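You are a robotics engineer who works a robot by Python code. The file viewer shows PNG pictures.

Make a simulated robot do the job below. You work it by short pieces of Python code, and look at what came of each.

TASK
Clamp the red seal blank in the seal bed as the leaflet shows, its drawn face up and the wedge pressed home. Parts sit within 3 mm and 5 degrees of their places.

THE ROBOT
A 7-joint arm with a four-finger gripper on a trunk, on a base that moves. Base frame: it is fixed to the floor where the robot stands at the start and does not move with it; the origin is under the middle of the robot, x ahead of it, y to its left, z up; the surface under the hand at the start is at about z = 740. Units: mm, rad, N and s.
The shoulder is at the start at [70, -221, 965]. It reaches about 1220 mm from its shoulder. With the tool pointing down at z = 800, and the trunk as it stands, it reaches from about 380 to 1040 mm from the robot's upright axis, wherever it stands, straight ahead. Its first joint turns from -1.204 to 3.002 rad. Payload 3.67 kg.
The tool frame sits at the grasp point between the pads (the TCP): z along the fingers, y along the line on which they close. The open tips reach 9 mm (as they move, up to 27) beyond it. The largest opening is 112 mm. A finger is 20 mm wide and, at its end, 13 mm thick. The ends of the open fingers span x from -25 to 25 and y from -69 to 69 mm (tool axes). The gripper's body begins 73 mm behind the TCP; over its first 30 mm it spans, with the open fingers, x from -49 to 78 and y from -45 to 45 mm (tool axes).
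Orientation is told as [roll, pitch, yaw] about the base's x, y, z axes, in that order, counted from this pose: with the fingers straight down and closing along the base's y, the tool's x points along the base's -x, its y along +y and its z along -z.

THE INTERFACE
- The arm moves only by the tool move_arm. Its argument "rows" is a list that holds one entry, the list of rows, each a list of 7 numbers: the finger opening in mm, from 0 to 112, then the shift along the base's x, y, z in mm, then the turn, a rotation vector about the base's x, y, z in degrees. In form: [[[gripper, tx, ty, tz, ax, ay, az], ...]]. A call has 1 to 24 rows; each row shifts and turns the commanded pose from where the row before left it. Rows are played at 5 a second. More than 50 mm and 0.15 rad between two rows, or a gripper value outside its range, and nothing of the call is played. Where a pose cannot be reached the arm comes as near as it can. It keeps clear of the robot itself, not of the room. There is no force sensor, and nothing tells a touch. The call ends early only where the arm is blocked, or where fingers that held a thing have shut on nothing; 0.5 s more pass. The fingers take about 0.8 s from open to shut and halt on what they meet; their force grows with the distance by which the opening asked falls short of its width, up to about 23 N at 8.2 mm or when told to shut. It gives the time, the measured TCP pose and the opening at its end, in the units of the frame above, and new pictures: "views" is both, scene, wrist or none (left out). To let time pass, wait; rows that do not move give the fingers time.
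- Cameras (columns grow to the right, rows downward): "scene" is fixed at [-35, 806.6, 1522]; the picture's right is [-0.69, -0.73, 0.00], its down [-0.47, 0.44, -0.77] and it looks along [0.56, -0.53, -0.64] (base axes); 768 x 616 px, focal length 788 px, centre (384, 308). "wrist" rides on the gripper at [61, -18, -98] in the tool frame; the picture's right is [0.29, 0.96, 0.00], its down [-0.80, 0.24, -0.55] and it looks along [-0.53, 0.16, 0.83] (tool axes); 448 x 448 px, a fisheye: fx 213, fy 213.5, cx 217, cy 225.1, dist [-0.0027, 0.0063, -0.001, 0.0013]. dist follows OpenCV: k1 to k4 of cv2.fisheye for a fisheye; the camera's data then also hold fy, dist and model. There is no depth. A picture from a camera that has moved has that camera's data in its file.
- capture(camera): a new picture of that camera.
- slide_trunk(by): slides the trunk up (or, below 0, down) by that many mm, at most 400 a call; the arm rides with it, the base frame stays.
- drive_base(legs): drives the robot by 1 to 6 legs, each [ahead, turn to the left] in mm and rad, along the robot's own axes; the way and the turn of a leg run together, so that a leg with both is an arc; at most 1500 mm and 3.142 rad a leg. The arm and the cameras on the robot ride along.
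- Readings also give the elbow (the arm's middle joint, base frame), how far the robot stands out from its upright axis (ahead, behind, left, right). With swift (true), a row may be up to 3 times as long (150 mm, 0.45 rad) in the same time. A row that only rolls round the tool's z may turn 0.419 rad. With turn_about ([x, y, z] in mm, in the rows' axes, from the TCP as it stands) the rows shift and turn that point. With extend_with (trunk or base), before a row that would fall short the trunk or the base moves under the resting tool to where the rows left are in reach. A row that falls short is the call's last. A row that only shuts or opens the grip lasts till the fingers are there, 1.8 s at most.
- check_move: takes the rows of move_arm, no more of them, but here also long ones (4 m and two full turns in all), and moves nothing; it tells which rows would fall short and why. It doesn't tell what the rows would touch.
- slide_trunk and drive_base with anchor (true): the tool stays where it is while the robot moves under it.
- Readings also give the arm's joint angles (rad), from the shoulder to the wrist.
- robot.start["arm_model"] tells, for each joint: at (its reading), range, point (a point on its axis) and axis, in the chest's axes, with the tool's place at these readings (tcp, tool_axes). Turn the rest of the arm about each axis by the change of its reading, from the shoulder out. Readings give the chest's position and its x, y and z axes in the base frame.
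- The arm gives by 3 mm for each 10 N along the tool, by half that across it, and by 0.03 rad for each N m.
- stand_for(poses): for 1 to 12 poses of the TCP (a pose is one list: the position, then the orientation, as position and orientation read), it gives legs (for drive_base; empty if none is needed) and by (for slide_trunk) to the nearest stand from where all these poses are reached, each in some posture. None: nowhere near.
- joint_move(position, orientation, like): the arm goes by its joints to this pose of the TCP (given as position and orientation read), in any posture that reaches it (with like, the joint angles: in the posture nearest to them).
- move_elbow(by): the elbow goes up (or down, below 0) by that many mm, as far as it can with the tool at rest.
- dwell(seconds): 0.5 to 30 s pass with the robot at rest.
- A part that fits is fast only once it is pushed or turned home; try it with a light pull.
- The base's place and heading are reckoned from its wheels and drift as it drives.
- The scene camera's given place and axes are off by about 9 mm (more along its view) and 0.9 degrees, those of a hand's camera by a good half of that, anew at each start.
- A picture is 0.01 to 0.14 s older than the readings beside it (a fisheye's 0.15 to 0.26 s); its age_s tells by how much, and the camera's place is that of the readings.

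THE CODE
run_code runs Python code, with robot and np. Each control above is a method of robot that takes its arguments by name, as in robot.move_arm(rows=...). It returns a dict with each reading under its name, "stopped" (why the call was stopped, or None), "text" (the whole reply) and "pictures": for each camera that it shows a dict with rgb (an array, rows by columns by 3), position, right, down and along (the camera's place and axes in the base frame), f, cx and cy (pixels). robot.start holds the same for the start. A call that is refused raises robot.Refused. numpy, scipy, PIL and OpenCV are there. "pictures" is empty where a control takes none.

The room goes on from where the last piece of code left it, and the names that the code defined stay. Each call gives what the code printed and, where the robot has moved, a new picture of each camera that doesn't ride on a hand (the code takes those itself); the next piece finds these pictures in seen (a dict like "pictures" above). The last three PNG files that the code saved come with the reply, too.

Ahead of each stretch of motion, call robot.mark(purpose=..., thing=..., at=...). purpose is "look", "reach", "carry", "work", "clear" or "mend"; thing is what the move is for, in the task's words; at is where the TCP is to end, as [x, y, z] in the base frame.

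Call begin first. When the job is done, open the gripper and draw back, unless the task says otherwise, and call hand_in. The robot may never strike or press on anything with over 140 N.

Request:
begin()

```text
The code runs in /workdir/runs/start0.
clock: 0.0
position: [515.3, 156.4, 1096.8]
orientation: [-0.001, 0.0, 0.0]
width: 111.9
joint angles: [2.96, -0.059, 0.754, 1.794, -0.087, -1.176, 0.787]
elbow: [188.7, -165.4, 1470.4]
trunk travel left (down, up): [-413.0, 427.0]
robot x, y, heading: [3.0, 1.3, -0.005]
stands out: [580.0, 280.0, 300.0, 300.0]
chest position: [0.5, 0.7, 966.5]
chest axes: [[1.0, 0.0, -0.0001], [0.0, 1.0, 0.0001], [0.0001, -0.0001, 1.0]]
at 0 s; pictures: scene
```

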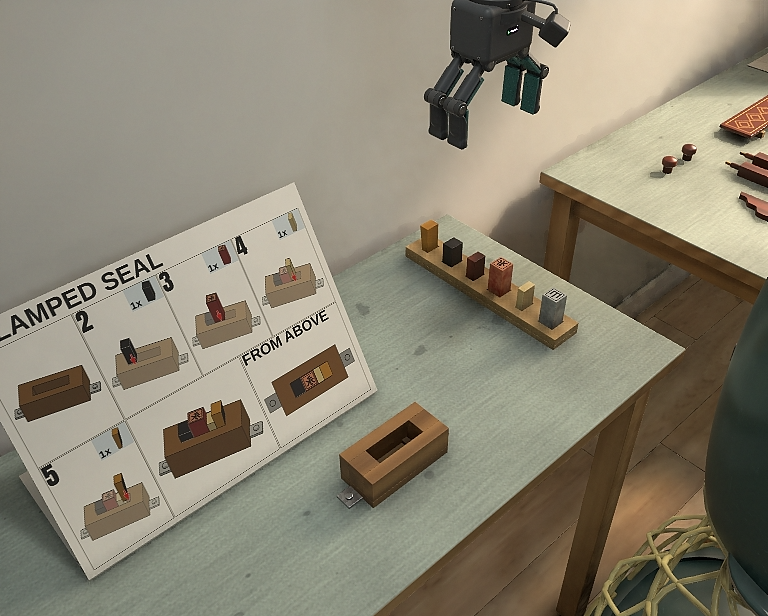

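```python
from PIL import Image
import cv2
print({k:(v if k not in('pictures','text') else None) for k,v in robot.start.items()})
s=robot.capture(camera='scene'); w=robot.capture(camera='wrist')
S0=s['pictures']['scene']; W0=w['pictures']['wrist']
for P in (S0,W0): print({k:v for k,v in P.items() if k!='rgb'})
def crop(P,x0,y0,x1,y1,k,name):
    im=Image.fromarray(P['rgb'] if isinstance(P,dict) else P).crop((x0,y0,x1,y1))
    im.resize((int(im.width*k),int(im.height*k)),Image.BICUBIC).save(name)
crop(S0,0,170,390,590,3,'leaf.png')
crop(S0,390,200,600,360,6,'rack.png')
crop(W0,0,0,448,448,2,'w.png')
```

```text
{'stopped': None, 'text': None, 'clock': 0.0, 'position': [515.3, 156.4, 1096.8], 'orientation': [-0.001, 0.0, 0.0], 'width': 111.9, 'joint angles': [2.96, -0.059, 0.754, 1.794, -0.087, -1.176, 0.787], 'elbow': [188.7, -165.4, 1470.4], 'trunk travel left (down, up)': [-413.0, 427.0], 'robot x, y, heading': [3.0, 1.3, -0.005], 'stands out': [580.0, 280.0, 300.0, 300.0], 'chest position': [0.5, 0.7, 966.5], 'chest axes': [[1.0, 0.0, -0.0001], [0.0, 1.0, 0.0001], [0.0001, -0.0001, 1.0]], 'pictures': None, 'arm_model': {'at': [2.96008, -0.05934, 0.75468, 1.7942, -0.08814, -1.17565, 0.78645], 'range': [[-1.15192, 2.96706], [-0.40143, 2.56563], [-2.56563, 2.56563], [0.03491, 2.51327], [-2.86234, 2.86234], [-2.00713, 2.00713], [-3.00197, 3.00197]], 'point': [[69.9, -136.1, 0.1], [69.9, -221.4, 0.1], [98.0, -212.1, 153.3], [189.5, -165.4, 504.4], [301.8, -57.4, 478.9], [514.5, 155.9, 353.3], [514.5, 155.9, 298.3]], 'axis': [[0.0, -1.0, 0.0001], [0.9836, 0.0, -0.1805], [0.1802, 0.0595, 0.9818], [-0.6816, 0.7273, 0.081], [0.6517, 0.6536, -0.3848], [0.7082, -0.706, 0.0002], [0.0003, 0.0, -1.0]], 'slides': [False, False, False, False, False, False, False], 'tcp': [514.5, 156.0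, 131.8], 'tool_axes': [[-1.0, -0.0005, -0.0003], [-0.0005, 1.0, 0.0], [0.0003, 0.0, -1.0]]}}
{'position': array([ -35. ,  806.6, 1522. ]), 'right': array([-0.6875, -0.7262,  0.    ]), 'down': array([-0.467 ,  0.4422, -0.7657]), 'along': array([ 0.556 , -0.5265, -0.6431]), 'f': 788.1, 'cx': 384.0, 'cy': 308.0, 'age_s': 0.034}
{'position': array([ 453. ,  138.1, 1195.8]), 'right': array([-2.894e-01,  9.573e-01, -3.000e-04]), 'down': array([0.797 , 0.2411, 0.5539]), 'along': array([ 0.5303,  0.16  , -0.8325]), 'f': 213.0, 'cx': 217.0, 'cy': 225.1, 'fy': 213.5, 'dist': array([-0.0027,  0.0063, -0.001 ,  0.0013]), 'model': 'fisheye', 'age_s': 0.184}
at 0 s; pictures: leaf.png, rack.png, w.png
```

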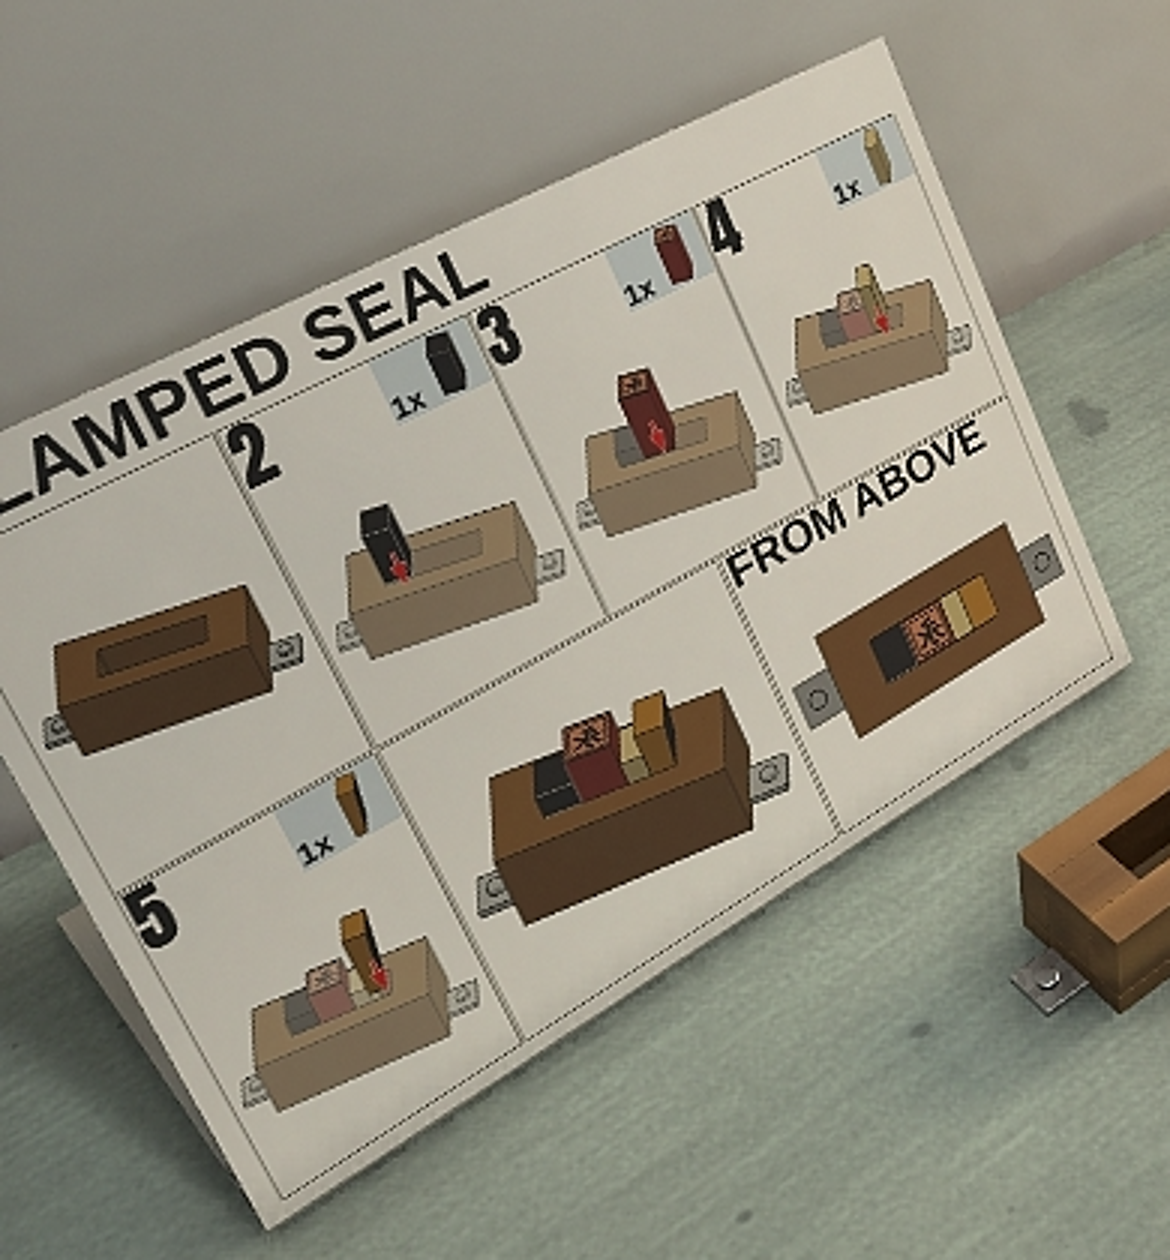

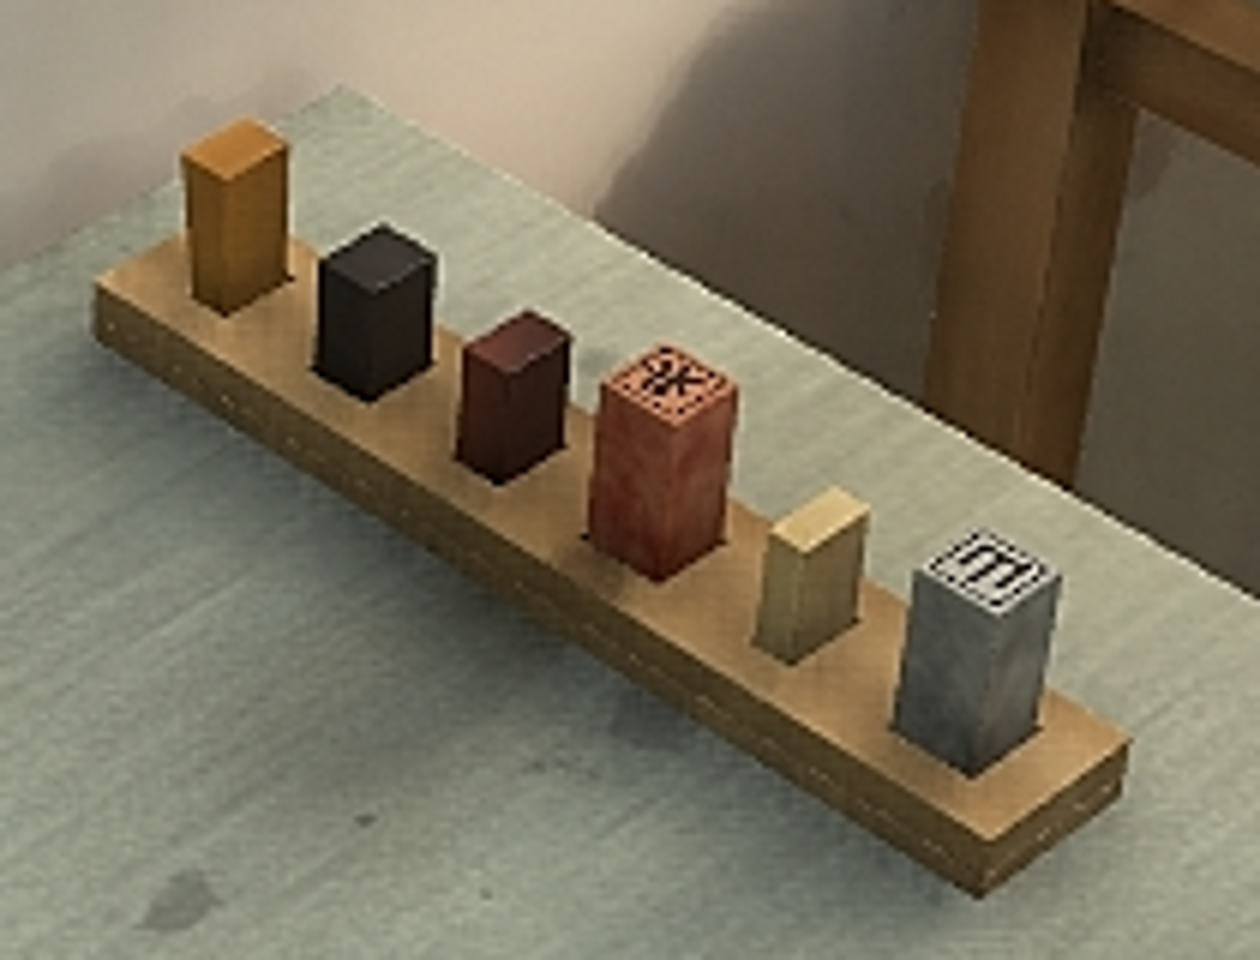

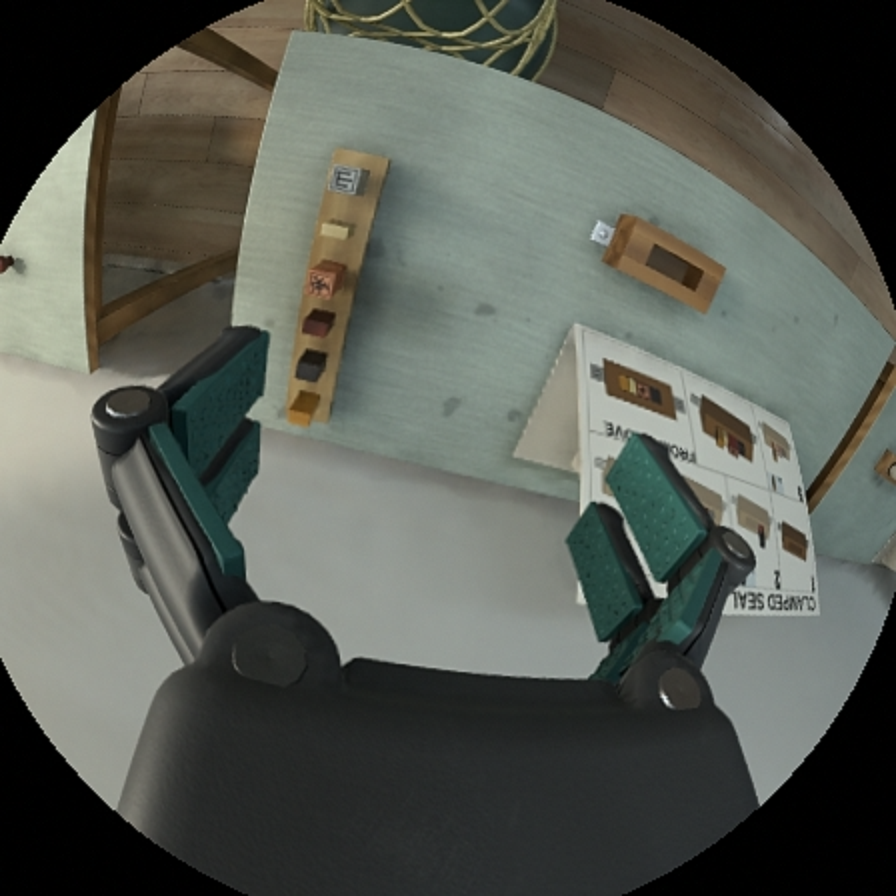

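```python
def avg(cam,n=8):
    Ps=[robot.capture(camera=cam)['pictures'][cam] for i in range(n)]
    P=dict(Ps[0]); P['rgb']=np.clip(np.mean([p['rgb'].astype(float) for p in Ps],0)+.5,0,255).astype(np.uint8)
    return P
S0=avg('scene',12); W0=avg('wrist',12)
crop(S0,230,300,380,440,8,'a.png')
crop(S0,150,380,280,490,9,'b.png')
crop(S0,325,390,465,520,8,'bed.png')
print(robot.capture(camera='scene')['text'])
```

```text
taken
at 0 s; pictures: a.png, b.png, bed.png
```

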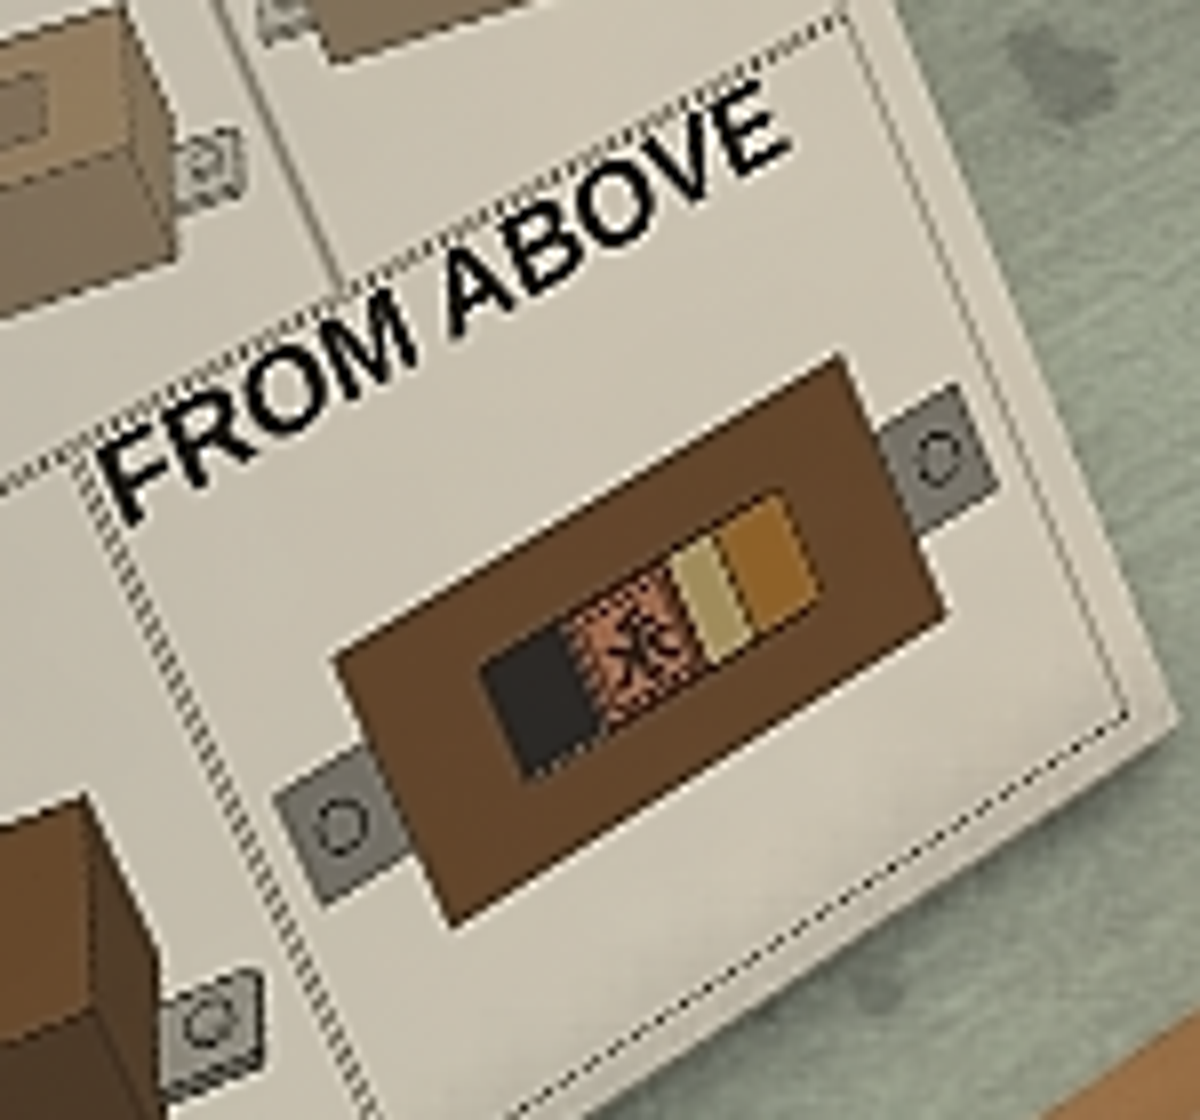

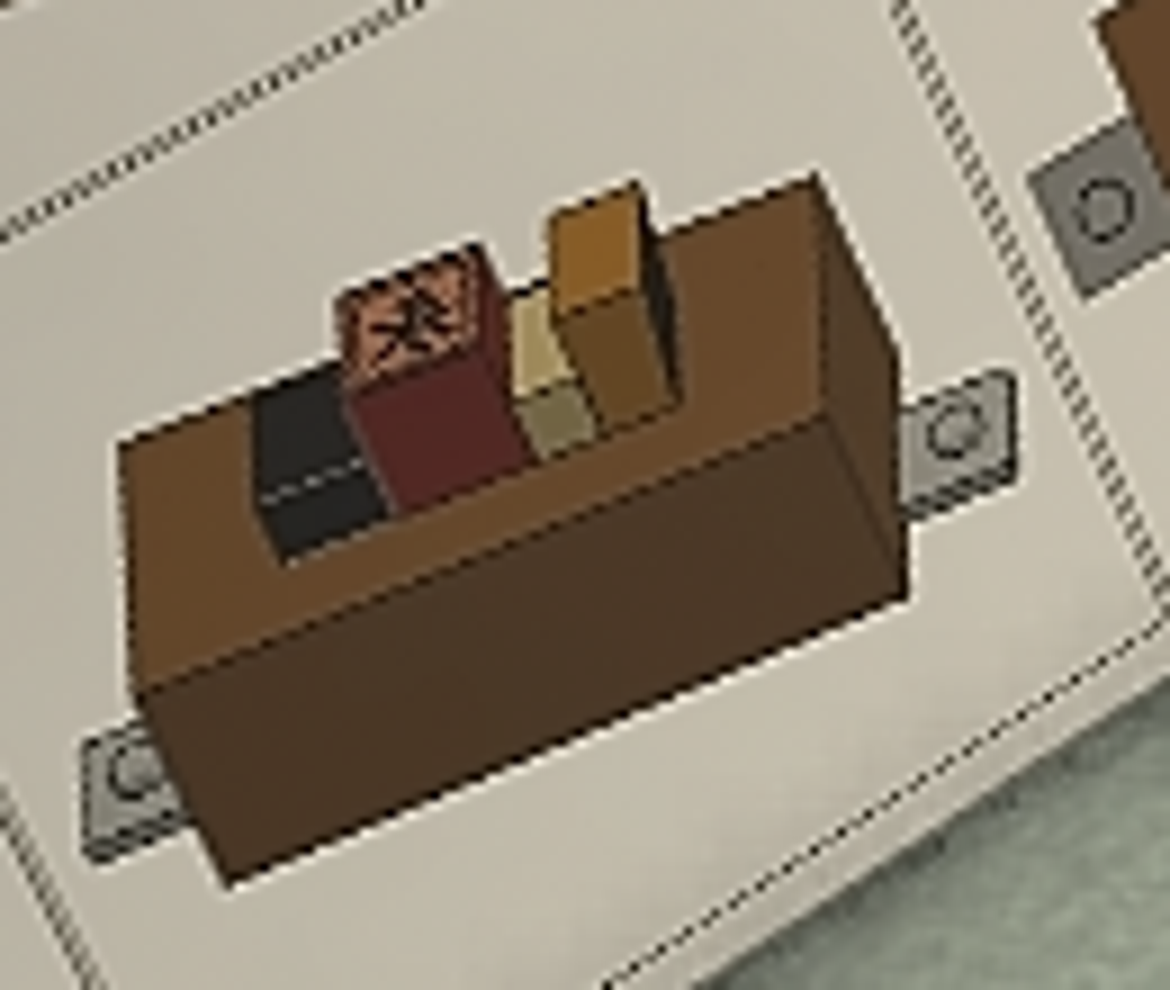

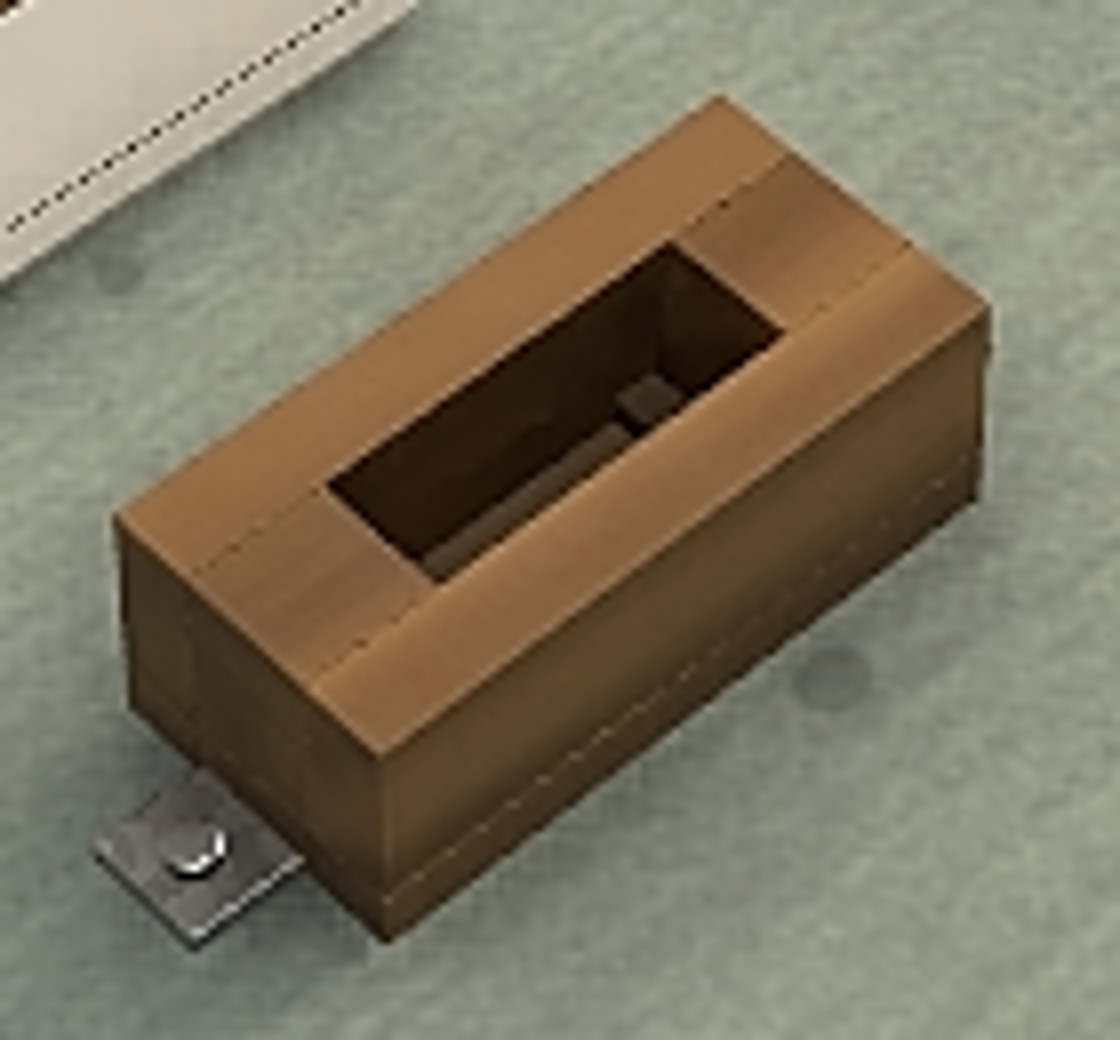

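```python
from scipy.spatial.transform import Rotation as Rot
from scipy.optimize import least_squares
np.set_printoptions(precision=2,suppress=True,linewidth=150)
def camR(P):
    M=np.array([P['right'],P['down'],P['along']],float)
    u,s,vt=np.linalg.svd(M); return u@vt
def proj(P,X):
    X=np.atleast_2d(np.array(X,float)); c=(X-P['position'])@camR(P).T
    if P.get('model')=='fisheye':
        r=np.hypot(c[:,0],c[:,1]); th=np.arctan2(r,c[:,2]); k=P['dist']
        td=th*(1+k[0]*th**2+k[1]*th**4+k[2]*th**6+k[3]*th**8)
        s=td/np.maximum(r,1e-9)
        return np.c_[P['cx']+P['f']*c[:,0]*s,P['cy']+P['fy']*c[:,1]*s]
    return np.c_[P['cx']+P['f']*c[:,0]/c[:,2],P['cy']+P['f']*c[:,1]/c[:,2]]
def ray(P,uv):
    u,v=uv
    if P.get('model')=='fisheye':
        a=(u-P['cx'])/P['f']; b=(v-P['cy'])/P['fy']; td=np.hypot(a,b); th=td;k=P['dist']
        for i in range(20): th=td/(1+k[0]*th**2+k[1]*th**4+k[2]*th**6+k[3]*th**8)
        d=np.array([a/td*np.sin(th),b/td*np.sin(th),np.cos(th)])
    else:
        d=np.array([(u-P['cx'])/P['f'],(v-P['cy'])/P['f'],1.]); d/=np.linalg.norm(d)
    return camR(P).T@d
def onz(P,uv,z):
    d=ray(P,uv); return P['position']+d*(z-P['position'][2])/d[2]
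def tri(obs):
    A=np.zeros((3,3));b=np.zeros(3)
    for P,uv in obs:
        d=ray(P,uv);M=np.eye(3)-np.outer(d,d);A+=M;b+=M@P['position']
    X=np.linalg.solve(A,b)
    return X,[np.linalg.norm(np.cross(X-P['position'],ray(P,uv))) for P,uv in obs]
def c2(x0,y0,k,p): return (x0+p[0]/k-.5,y0+p[1]/k-.5)
bp=lambda p:c2(325,390,8,p)
for p in [(130,706),(387,945),(979,497)]: print('bot',onz(S0,bp(p),740))
for z in (785,790):
  print(z)
  for p in [(113,517),(383,757),(994,308),(720,92),(325,486),(440,582),(785,331),(670,238)]: print(onz(S0,bp(p),z))
crop(W0,285,95,375,165,12,'a.png')
crop(W0,125,65,215,220,7,'b.png')
crop(S0,405,210,495,290,12,'c.png')
```

```text
bot [442.26 427.85 740.  ]
bot [383.   428.99 740.  ]
bot [380.71 303.22 740.  ]
785
[442.83 428.6  785.  ]
[382.99 429.22 785.  ]
[380.62 303.32 785.  ]
[441.58 301.81 785.  ]
[425.5 401.7 785. ]
[400.46 401.6  785.  ]
[399.48 329.99 785.  ]
[425.07 329.42 785.  ]
790
[439.59 431.17 790.  ]
[380.15 431.78 790.  ]
[377.8  306.73 790.  ]
[438.35 305.23 790.  ]
[422.37 404.44 790.  ]
[397.51 404.35 790.  ]
[396.53 333.22 790.  ]
[421.95 332.66 790.  ]
at 0 s; pictures: a.png, b.png, c.png
```

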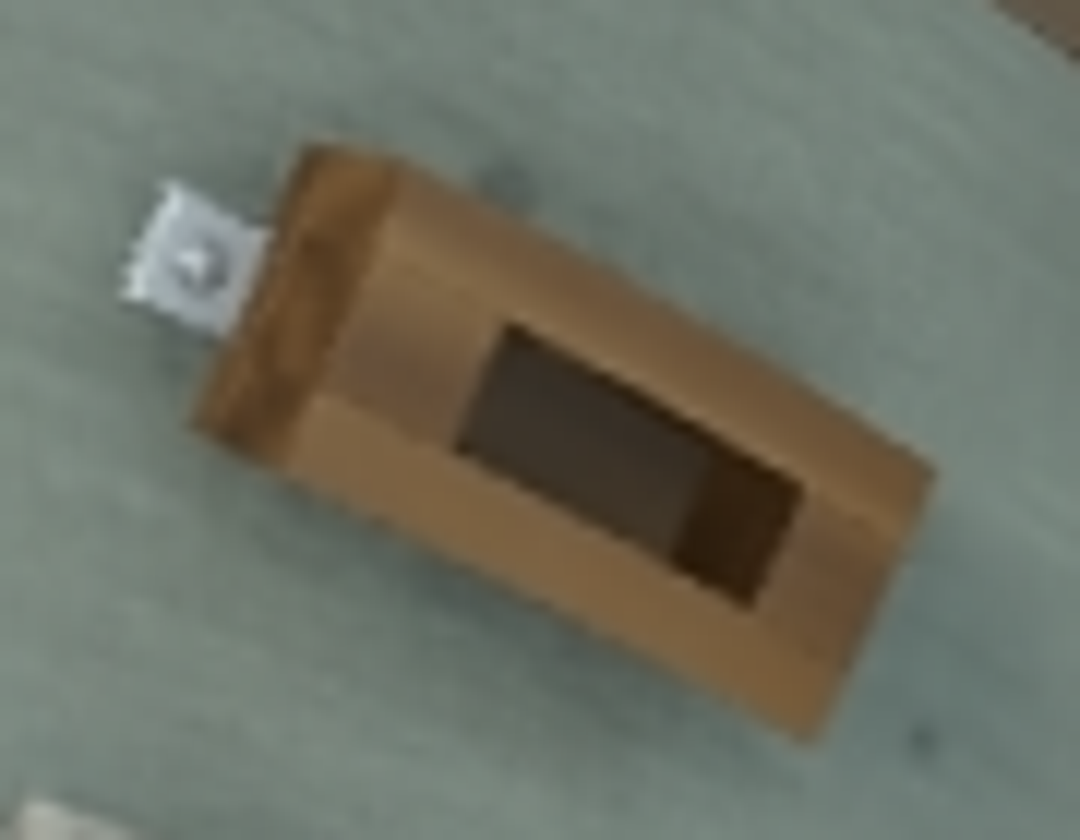

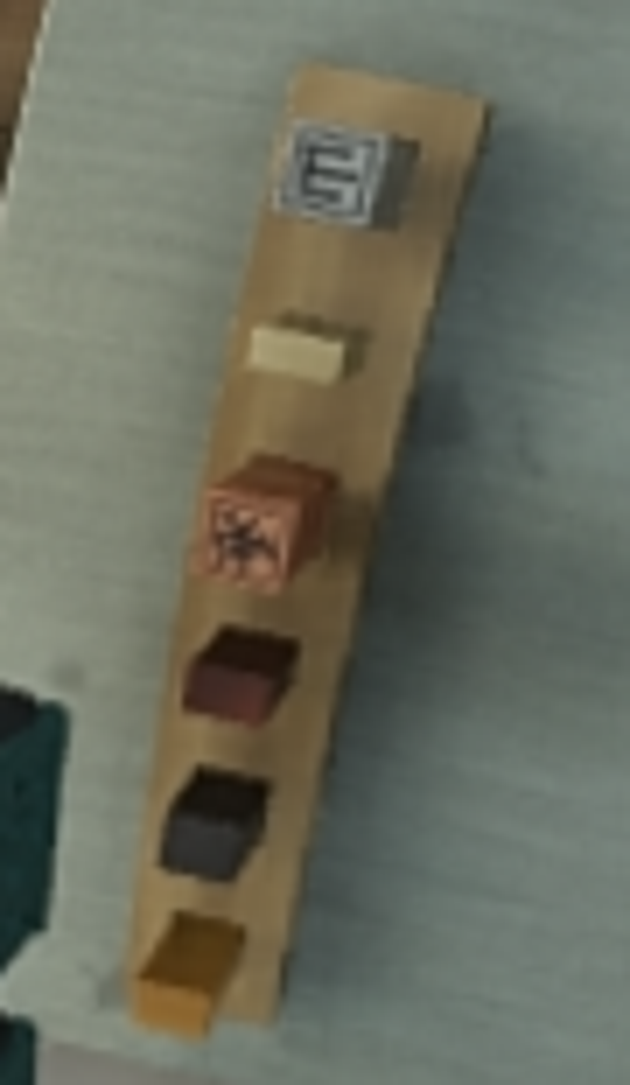

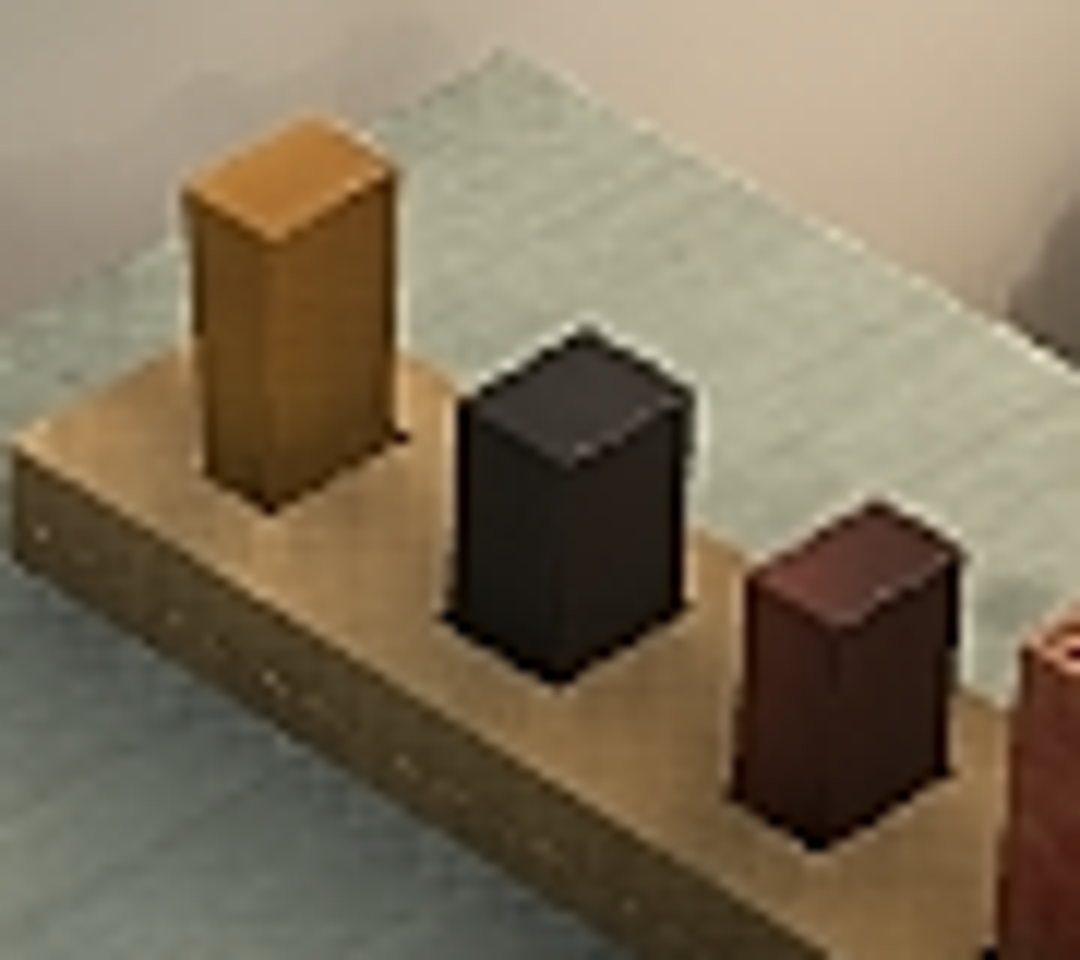

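```python
wp=lambda p:c2(285,95,12,p)
prs=[((398,160),(994,308)),((940,472),(383,757)),((812,750),(113,517)),((278,470),(720,92)),((511,320),(785,331)),((806,488),(440,582)),((751,609),(325,486)),((455,449),(670,238)),((306,143),(979,497))]
for a,b in prs: print(tri([(W0,wp(a)),(S0,bp(b))]))
rp=lambda p:c2(390,200,6,p); wr=lambda p:c2(125,65,7,p)
for n,a,b in [('grey',(331,172),(987,570)),('pale',(297,355),(819,520)),('red',(247,538),(669,383)),('brown',(228,697),(517,342)),('black',(202,848),(378,257)),('wedge',(174,1008),(235,150)),('rk',(487,100),(988,838)),('rk2',(300,62),(1131,738))]:
    print(n,tri([(W0,wr(a)),(S0,rp(b))]))
cp=lambda p:c2(405,210,12,p)
print('rack base',onz(S0,rp((981,898)),740),onz(S0,rp((94,331)),740),onz(S0,rp((1122,792)),740))
def height(pt,pb,zb):
    B=onz(S0,pb,zb)
    zs=np.arange(zb,zb+100,.1);e=[np.linalg.norm(proj(S0,[B[0],B[1],z])[0]-pt) for z in zs]
    return B,zs[np.argmin(e)],min(e)
print(height(rp((988,838)),rp((981,898)),740))
zr=height(rp((988,838)),rp((981,898)),740)[1]
for n,t,b in [('wedge',cp((272,243)),cp((270,513))),('black',cp((566,467)),cp((558,686))),('brown',cp((835,628)),cp((818,850))),('red',rp((671,424)),rp((657,581))),('pale',rp((802,553)),rp((790,664)))]:
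    print(n,height(t,b,zr))
crop(S0,480,250,570,330,12,'c.png')
crop(S0,90,415,140,475,14,'a.png')
crop(S0,75,465,165,545,12,'b.png')
```

```text
(array([386.13, 314.9 , 794.32]), [np.float64(11.815026244333803), np.float64(11.815026244333744)])
(array([386.61, 438.32, 795.94]), [np.float64(9.991436789149832), np.float64(9.99143678914981)])
(array([445.09, 437.25, 797.05]), [np.float64(9.538497968907036), np.float64(9.538497968907135)])
(array([443.66, 314.56, 798.41]), [np.float64(10.835547951578443), np.float64(10.835547951578404)])
(array([402.41, 342.91, 798.28]), [np.float64(11.285074544713451), np.float64(11.285074544713574)])
(array([403.12, 411.61, 797.12]), [np.float64(9.905860193049172), np.float64(9.905860193048994)])
(array([427.8 , 411.33, 797.25]), [np.float64(9.7377146621678), np.float64(9.737714662167727)])
(array([427.07, 342.27, 799.12]), [np.float64(10.961785486061343), np.float64(10.961785486061366)])
(array([385.07, 316.49, 752.12]), [np.float64(11.98833516030344), np.float64(11.988335160303416)])
grey (array([440.32,  48.92, 819.8 ]), [np.float64(16.70318207002884), np.float64(16.703182070028745)])
pale (array([487.62,  51.21, 811.39]), [np.float64(17.040988991392258), np.float64(17.04098899139222)])
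red (array([532.61,  54.93, 832.47]), [np.float64(16.235738527639292), np.float64(16.23573852763898)])
brown (array([577.21,  58.07, 824.91]), [np.float64(15.986680165597377), np.float64(15.986680165597434)])
black (array([618.83,  61.61, 832.47]), [np.float64(14.50237717257706), np.float64(14.502377172576965)])
wedge (array([662.88,  65.23, 845.82]), [np.float64(12.63814615166977), np.float64(12.638146151669698)])
rk (array([411.22,  74.8 , 769.97]), [np.float64(16.21529686082543), np.float64(16.215296860825237)])
rk2 (array([410.82,  19.86, 766.84]), [np.float64(17.287801127160744), np.float64(17.287801127160737)])
rack base [404.81  52.13 740.  ] [717.72  44.99 740.  ] [404.37  -4.38 740.  ]
(array([404.81,  52.13, 740.  ]), np.float64(759.4000000000044), np.float64(0.7049513331795791))
wedge (array([679.16,  33.12, 759.4 ]), np.float64(803.9000000000145), np.float64(0.8060252927208803))
black (array([625.29,  33.35, 759.4 ]), np.float64(795.3000000000126), np.float64(0.5802962572128766))
brown (array([577.65,  34.8 , 759.4 ]), np.float64(795.5000000000126), np.float64(0.2803948952136491))
red (array([523.4 ,  35.34, 759.4 ]), np.float64(809.5000000000158), np.float64(0.8284561345548607))
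pale (array([479.23,  36.44, 759.4 ]), np.float64(794.8000000000125), np.float64(0.7033284049329318))
at 0 s; pictures: c.png, a.png, b.png
```

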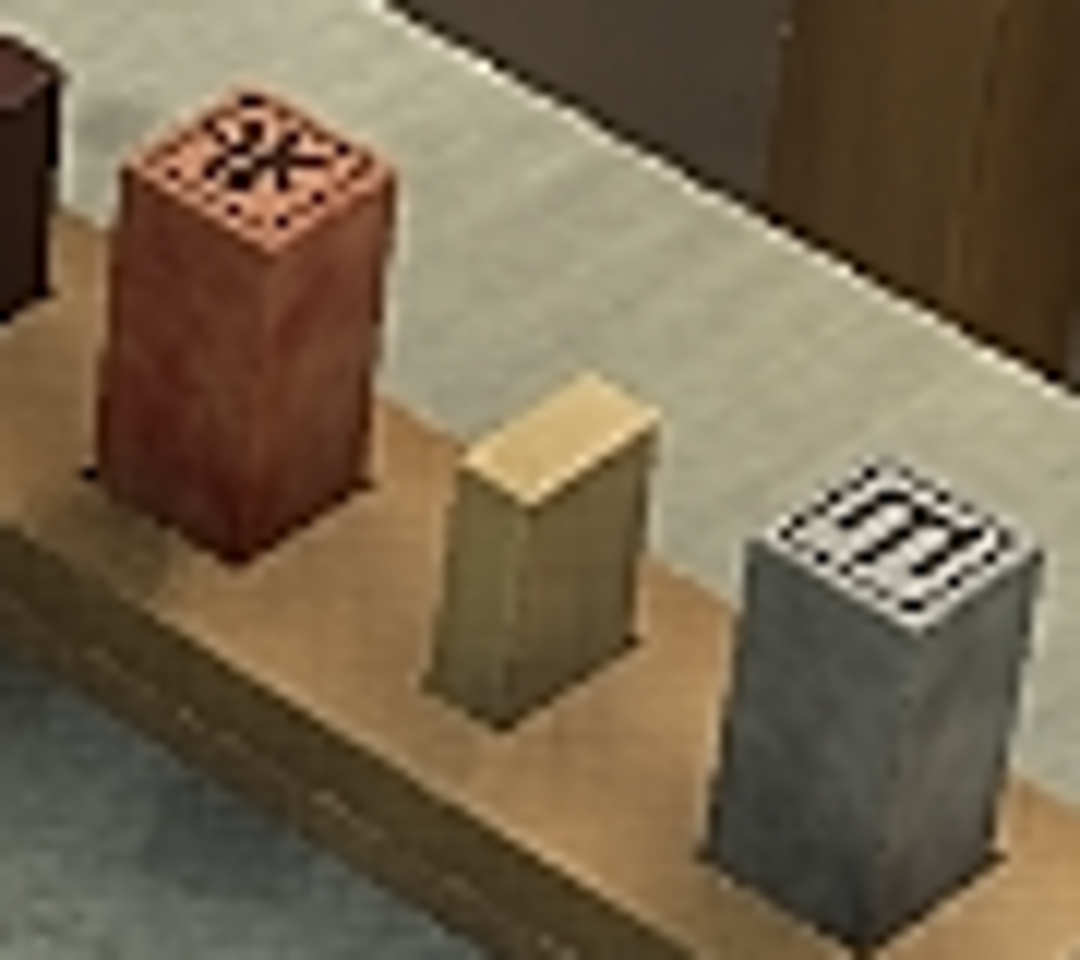

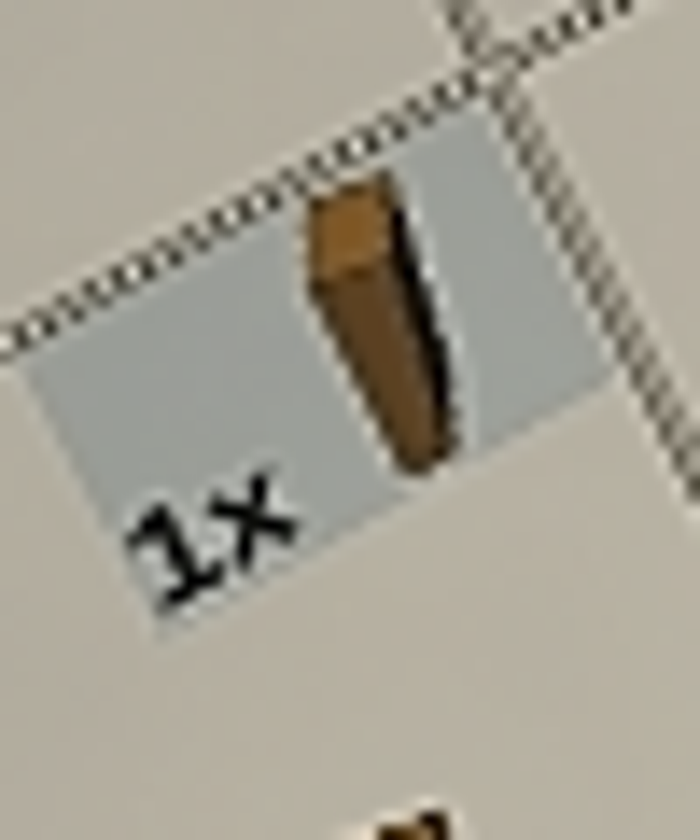

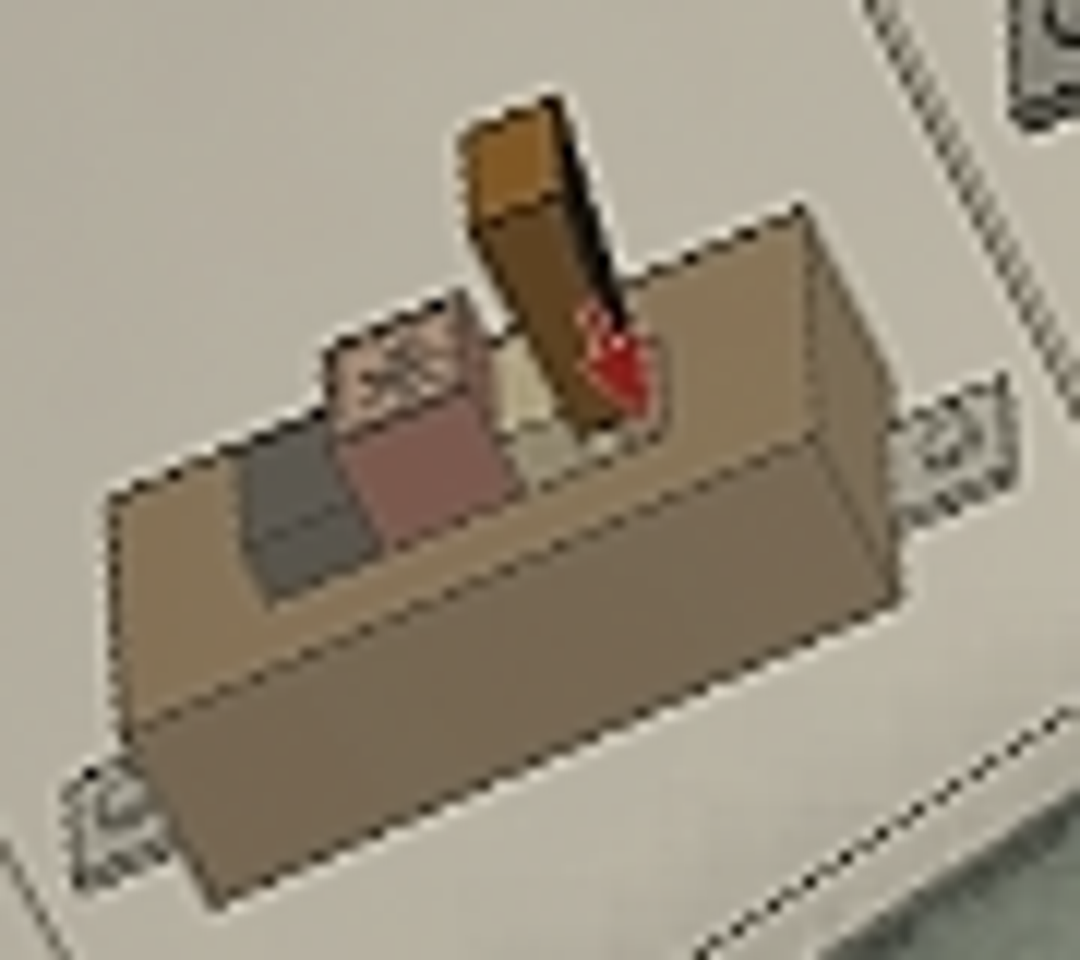

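```python
def Rz(a): return Rot.from_euler('z',a,degrees=True).as_matrix()
# parameter: value, prior mean, prior sigma
PAR={}
def par(n,v,s): PAR[n]=[float(v),float(v),float(s)]
for i in range(3):
    par(f'sp{i}',0,9 if i<2 else 14);par(f'sr{i}',0,.9);par(f'wp{i}',0,4 if i<2 else 6);par(f'wr{i}',0,.5)
par('zt',740,4)
for n,v,s in [('bx',415,50),('by',380,50),('ba',0,5),('bL',125,10),('bW',60,5),('bH',45,5),('sL',71,5),('sW',25,3),('so',0,2),('sD',35,4),
  ('rx',560,50),('ry',40,50),('ra',0,5),('rL',310,20),('rW',55,5),('rH',20,3),('pw',24,1.5)]: par(n,v,s)
PARTS=dict(grey=(-122,24,50),pale=(-76,10,36),red=(-26,24,50),brown=(24,14,36),black=(74,18,36),wedge=(126,16,45))
for n,(u,t,h) in PARTS.items():
    par(n+'u',u,15);par(n+'v',0,.7);par(n+'t',t,3);par(n+'h',h,3);par(n+'w',0,.7);par(n+'a',0,.7)
par('taper',.1,.05)
def V(): return {k:v[0] for k,v in PAR.items()}
def bedpt(v,l): return Rz(v['ba'])@np.array(l,float)+[v['bx'],v['by'],v['zt']]
def rackpt(v,l): return Rz(v['ra'])@np.array(l,float)+[v['rx'],v['ry'],v['zt']]
def pt(v,key):
    n,sx,sy,t=key
    if n=='bed': return bedpt(v,[sx*v['bW']/2,sy*v['bL']/2,t*v['bH']])
    if n=='slot': return bedpt(v,[sx*v['sW']/2,sy*v['sL']/2+v['so'],v['bH']-(1-t)*v['sD']])
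    if n=='rack': return rackpt(v,[sx*v['rL']/2,sy*v['rW']/2,t*v['rH']])
    if n in PARTS:
        x=sx*v[n+'t']/2
        if n=='wedge' and sx>0: x-=(1-t)*v['taper']*v[n+'h']
        l=Rz(v[n+'a'])@np.array([x,sy*(v['pw']+v[n+'w'])/2,0])
        return rackpt(v,l+[v[n+'u'],v[n+'v'],v['rH']+t*v[n+'h']])
    return np.array([v[n+'x'],v[n+'y'],v['zt']])
PICS={'S0':S0,'W0':W0}
def cam(v,name):
    P=PICS[name] if isinstance(name,str) else name
    Q=dict(P);R=camR(P);c='w' if P.get('model')=='fisheye' else 's'
    dp=np.array([v[c+f'p{i}'] for i in range(3)]);dr=np.array([v[c+f'r{i}'] for i in range(3)])
    pos=P['position']+R.T@dp
    if isinstance(name,str) and name+'p0' in v:
        pos=pos+[v[name+f'p{i}'] for i in range(3)];dr=dr+[v[name+f'r{i}'] for i in range(3)]
    R=Rot.from_rotvec(np.radians(dr)).as_matrix().T@R
    Q['position']=pos;Q['right'],Q['down'],Q['along']=R;return Q
OBS=[]
keys=[('bed',-1,-1,1),('bed',-1,1,1),('bed',1,1,1),('bed',1,-1,1),('slot',-1,-1,1),('slot',-1,1,1),('slot',1,1,1),('slot',1,-1,1),('bed',-1,-1,0)]
for k,(a,b) in zip(keys,prs): OBS+=[('W0',k,wp(a)),('S0',k,bp(b))]
OBS+=[('S0',('bed',1,1,0),bp((130,706))),('S0',('bed',-1,1,0),bp((387,945))),('W0',('bed',1,-1,0),wp((188,425)))]
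for n,a,b in [('grey',(331,172),(987,570)),('pale',(297,355),(819,520)),('red',(247,538),(669,383)),('brown',(228,697),(517,342)),('black',(202,848),(378,257)),('wedge',(174,1008),(235,150))]:
    OBS+=[('W0',(n,0,0,1),wr(a))]
cq=lambda p:c2(480,250,12,p)
for n,f,ps in [('wedge',cp,[(183,188),(272,243),(399,168),(314,116),(205,475),(270,513),(393,435)]),('black',cp,[(457,402),(566,467),(695,392),(587,326),(452,618),(558,684),(685,606)]),
  ('brown',cp,[(747,577),(835,628),(964,550),(880,499),(733,797),(818,848),(947,772)]),('red',cq,[(123,165),(268,253),(399,170),(254,82),(96,476),(238,566),(368,484)]),
  ('pale',cq,[(461,463),(528,507),(660,414),(596,372),(430,684),(498,729),(634,642)]),('grey',cq,[(750,540),(916,637),(1045,545),(884,452),(706,854),(862,955),(995,854)])]:
    for k,p in zip([(1,1,1),(-1,1,1),(-1,-1,1),(1,-1,1),(1,1,0),(-1,1,0),(-1,-1,0)],ps): OBS.append(('S0',(n,)+k,f(p)))
OBS+=[('S0',('rack',-1,1,1),rp((988,838))),('S0',('rack',-1,-1,1),rp((1131,738))),('S0',('rack',-1,1,0),rp((981,898))),('S0',('rack',1,1,0),rp((94,335))),('S0',('rack',1,1,1),rp((95,280))),
 ('W0',('rack',-1,1,1),wr((487,100))),('W0',('rack',-1,-1,1),wr((300,62))),('W0',('rack',1,1,1),wr((274,1024)))]
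par('tc1x',330,100);par('tc1y',-70,100)
OBS+=[('S0',('tc1',0,0,0),(685,349)),('W0',('tc1',0,0,0),(145,15))]
EDG=[]
def solve(verbose=True):
    names=list(PAR);x0=np.array([PAR[n][0] for n in names]);mu=np.array([PAR[n][1] for n in names]);sg=np.array([PAR[n][2] for n in names])
    def res(x):
        v=dict(zip(names,x));C={n:cam(v,n) for n in PICS};r=[(x-mu)/sg]
        for n in C:
            o=[q for q in OBS if q[0]==n]
            if o: r.append((proj(C[n],[pt(v,q[1]) for q in o])-np.array([q[2] for q in o])).ravel()/.5)
        return np.concatenate(r)
    s=least_squares(res,x0,x_scale=sg)
    for n,x in zip(names,s.x): PAR[n][0]=x
    sd=np.sqrt(np.diag(np.linalg.inv(s.jac.T@s.jac)))
    if verbose: print('rms',np.sqrt(np.mean(s.fun[len(names):]**2)),'; '.join(f'{n} {x:.2f}±{d:.2f}' for n,x,d in zip(names,s.x,sd)))
solve();v=V()
for n in PARTS: print(n,pt(v,(n,0,0,1)))
Sc=cam(v,'S0');Wc=cam(v,'W0')
print('leaflet',onz(Sc,(376,392),v['zt']),onz(Sc,(90,579),v['zt']),tri([(Sc,(294.5,183)),(Wc,(289,301))]))
```

```text
rms 0.45044261568752 sp0 -3.23±6.20; sr0 -0.40±0.19; wp0 -0.10±3.81; wr0 -0.49±0.31; sp1 -2.01±4.70; sr1 -1.57±0.31; wp1 -0.79±3.65; wr1 -0.32±0.32; sp2 2.36±9.56; sr2 -0.54±0.28; wp2 -1.23±4.46; wr2 0.17±0.33; zt 739.80±3.54; bx 426.95±4.76; by 389.84±4.42; ba 0.24±0.42; bL 124.88±1.21; bW 59.58±0.70; bH 45.56±0.75; sL 70.58±0.85; sW 25.23±0.61; so 0.44±0.37; sD 35.00±4.00; rx 580.38±5.12; ry 56.58±4.61; ra 0.37±0.41; rL 308.27±2.94; rW 53.68±0.93; rH 19.57±0.72; pw 24.67±0.45; greyu -124.67±1.31; greyv -0.01±0.46; greyt 24.27±0.62; greyh 49.40±0.76; greyw 0.15±0.54; greya 0.09±0.60; paleu -74.86±0.93; palev -0.04±0.45; palet 10.96±0.62; paleh 35.92±0.70; palew 0.36±0.54; palea -0.13±0.63; redu -25.16±0.68; redv 0.07±0.45; redt 24.23±0.68; redh 49.97±0.76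; redw -0.10±0.54; reda -0.07±0.61; brownu 24.98±0.66; brownv 0.10±0.47; brownt 15.01±0.69; brownh 35.75±0.71; brownw -0.08±0.55; browna -0.04±0.63; blacku 74.86±0.92; blackv -0.27±0.49; blackt 19.70±0.72; blackh 35.58±0.71; blackw -0.14±0.55; blacka 0.11±0.63; wedgeu 127.40±1.35; wedgev 0.32±0.51; wedget 16.91±0.83; wedgeh 44.10±0.77; wedgew -0.05±0.55; wedgea 0.19±0.65; taper 0.12±0.03; tc1x 299.65±5.43; tc1y -59.13±4.96
grey [455.71  55.77 808.78]
pale [505.53  56.06 795.3 ]
red [555.22  56.49 809.34]
brown [605.36  56.84 795.12]
black [655.24  56.79 794.96]
wedge [707.78  57.71 803.48]
leaflet [534.81 325.39 739.8 ] [535.86 742.39 739.8 ] (array([ 682.71,  325.55, 1004.12]), [np.float64(1.2740188498723646), np.float64(1.2740188498720744)])
at 0 s; pictures: none, as the robot has not moved
```

```python
crop(S0,410,0,580,160,7,'a.png')
crop(W0,70,150,150,280,9,'b.png')
crop(W0,275,205,365,330,9,'c.png')
print(robot.check_move(rows=[[[50,155,-100,-230,0,0,0],[50,0,0,-55,0,0,0],[20,0,0,70,0,0,0],[20,-240,150,0,0,0,-55],[20,0,190,0,0,0,-35],[20,0,0,-70,0,0,0]]])['text'])
```

```text
would fall short: row 5, 6 (row 5: the arm would meet the robot's body; short by 35.0 mm and 0.122 rad; another posture of the arm reaches the last pose; with extend_with the robot looks for a place from which the rows are in reach)
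at 0 s; pictures: scene, a.png, b.png, c.png
```

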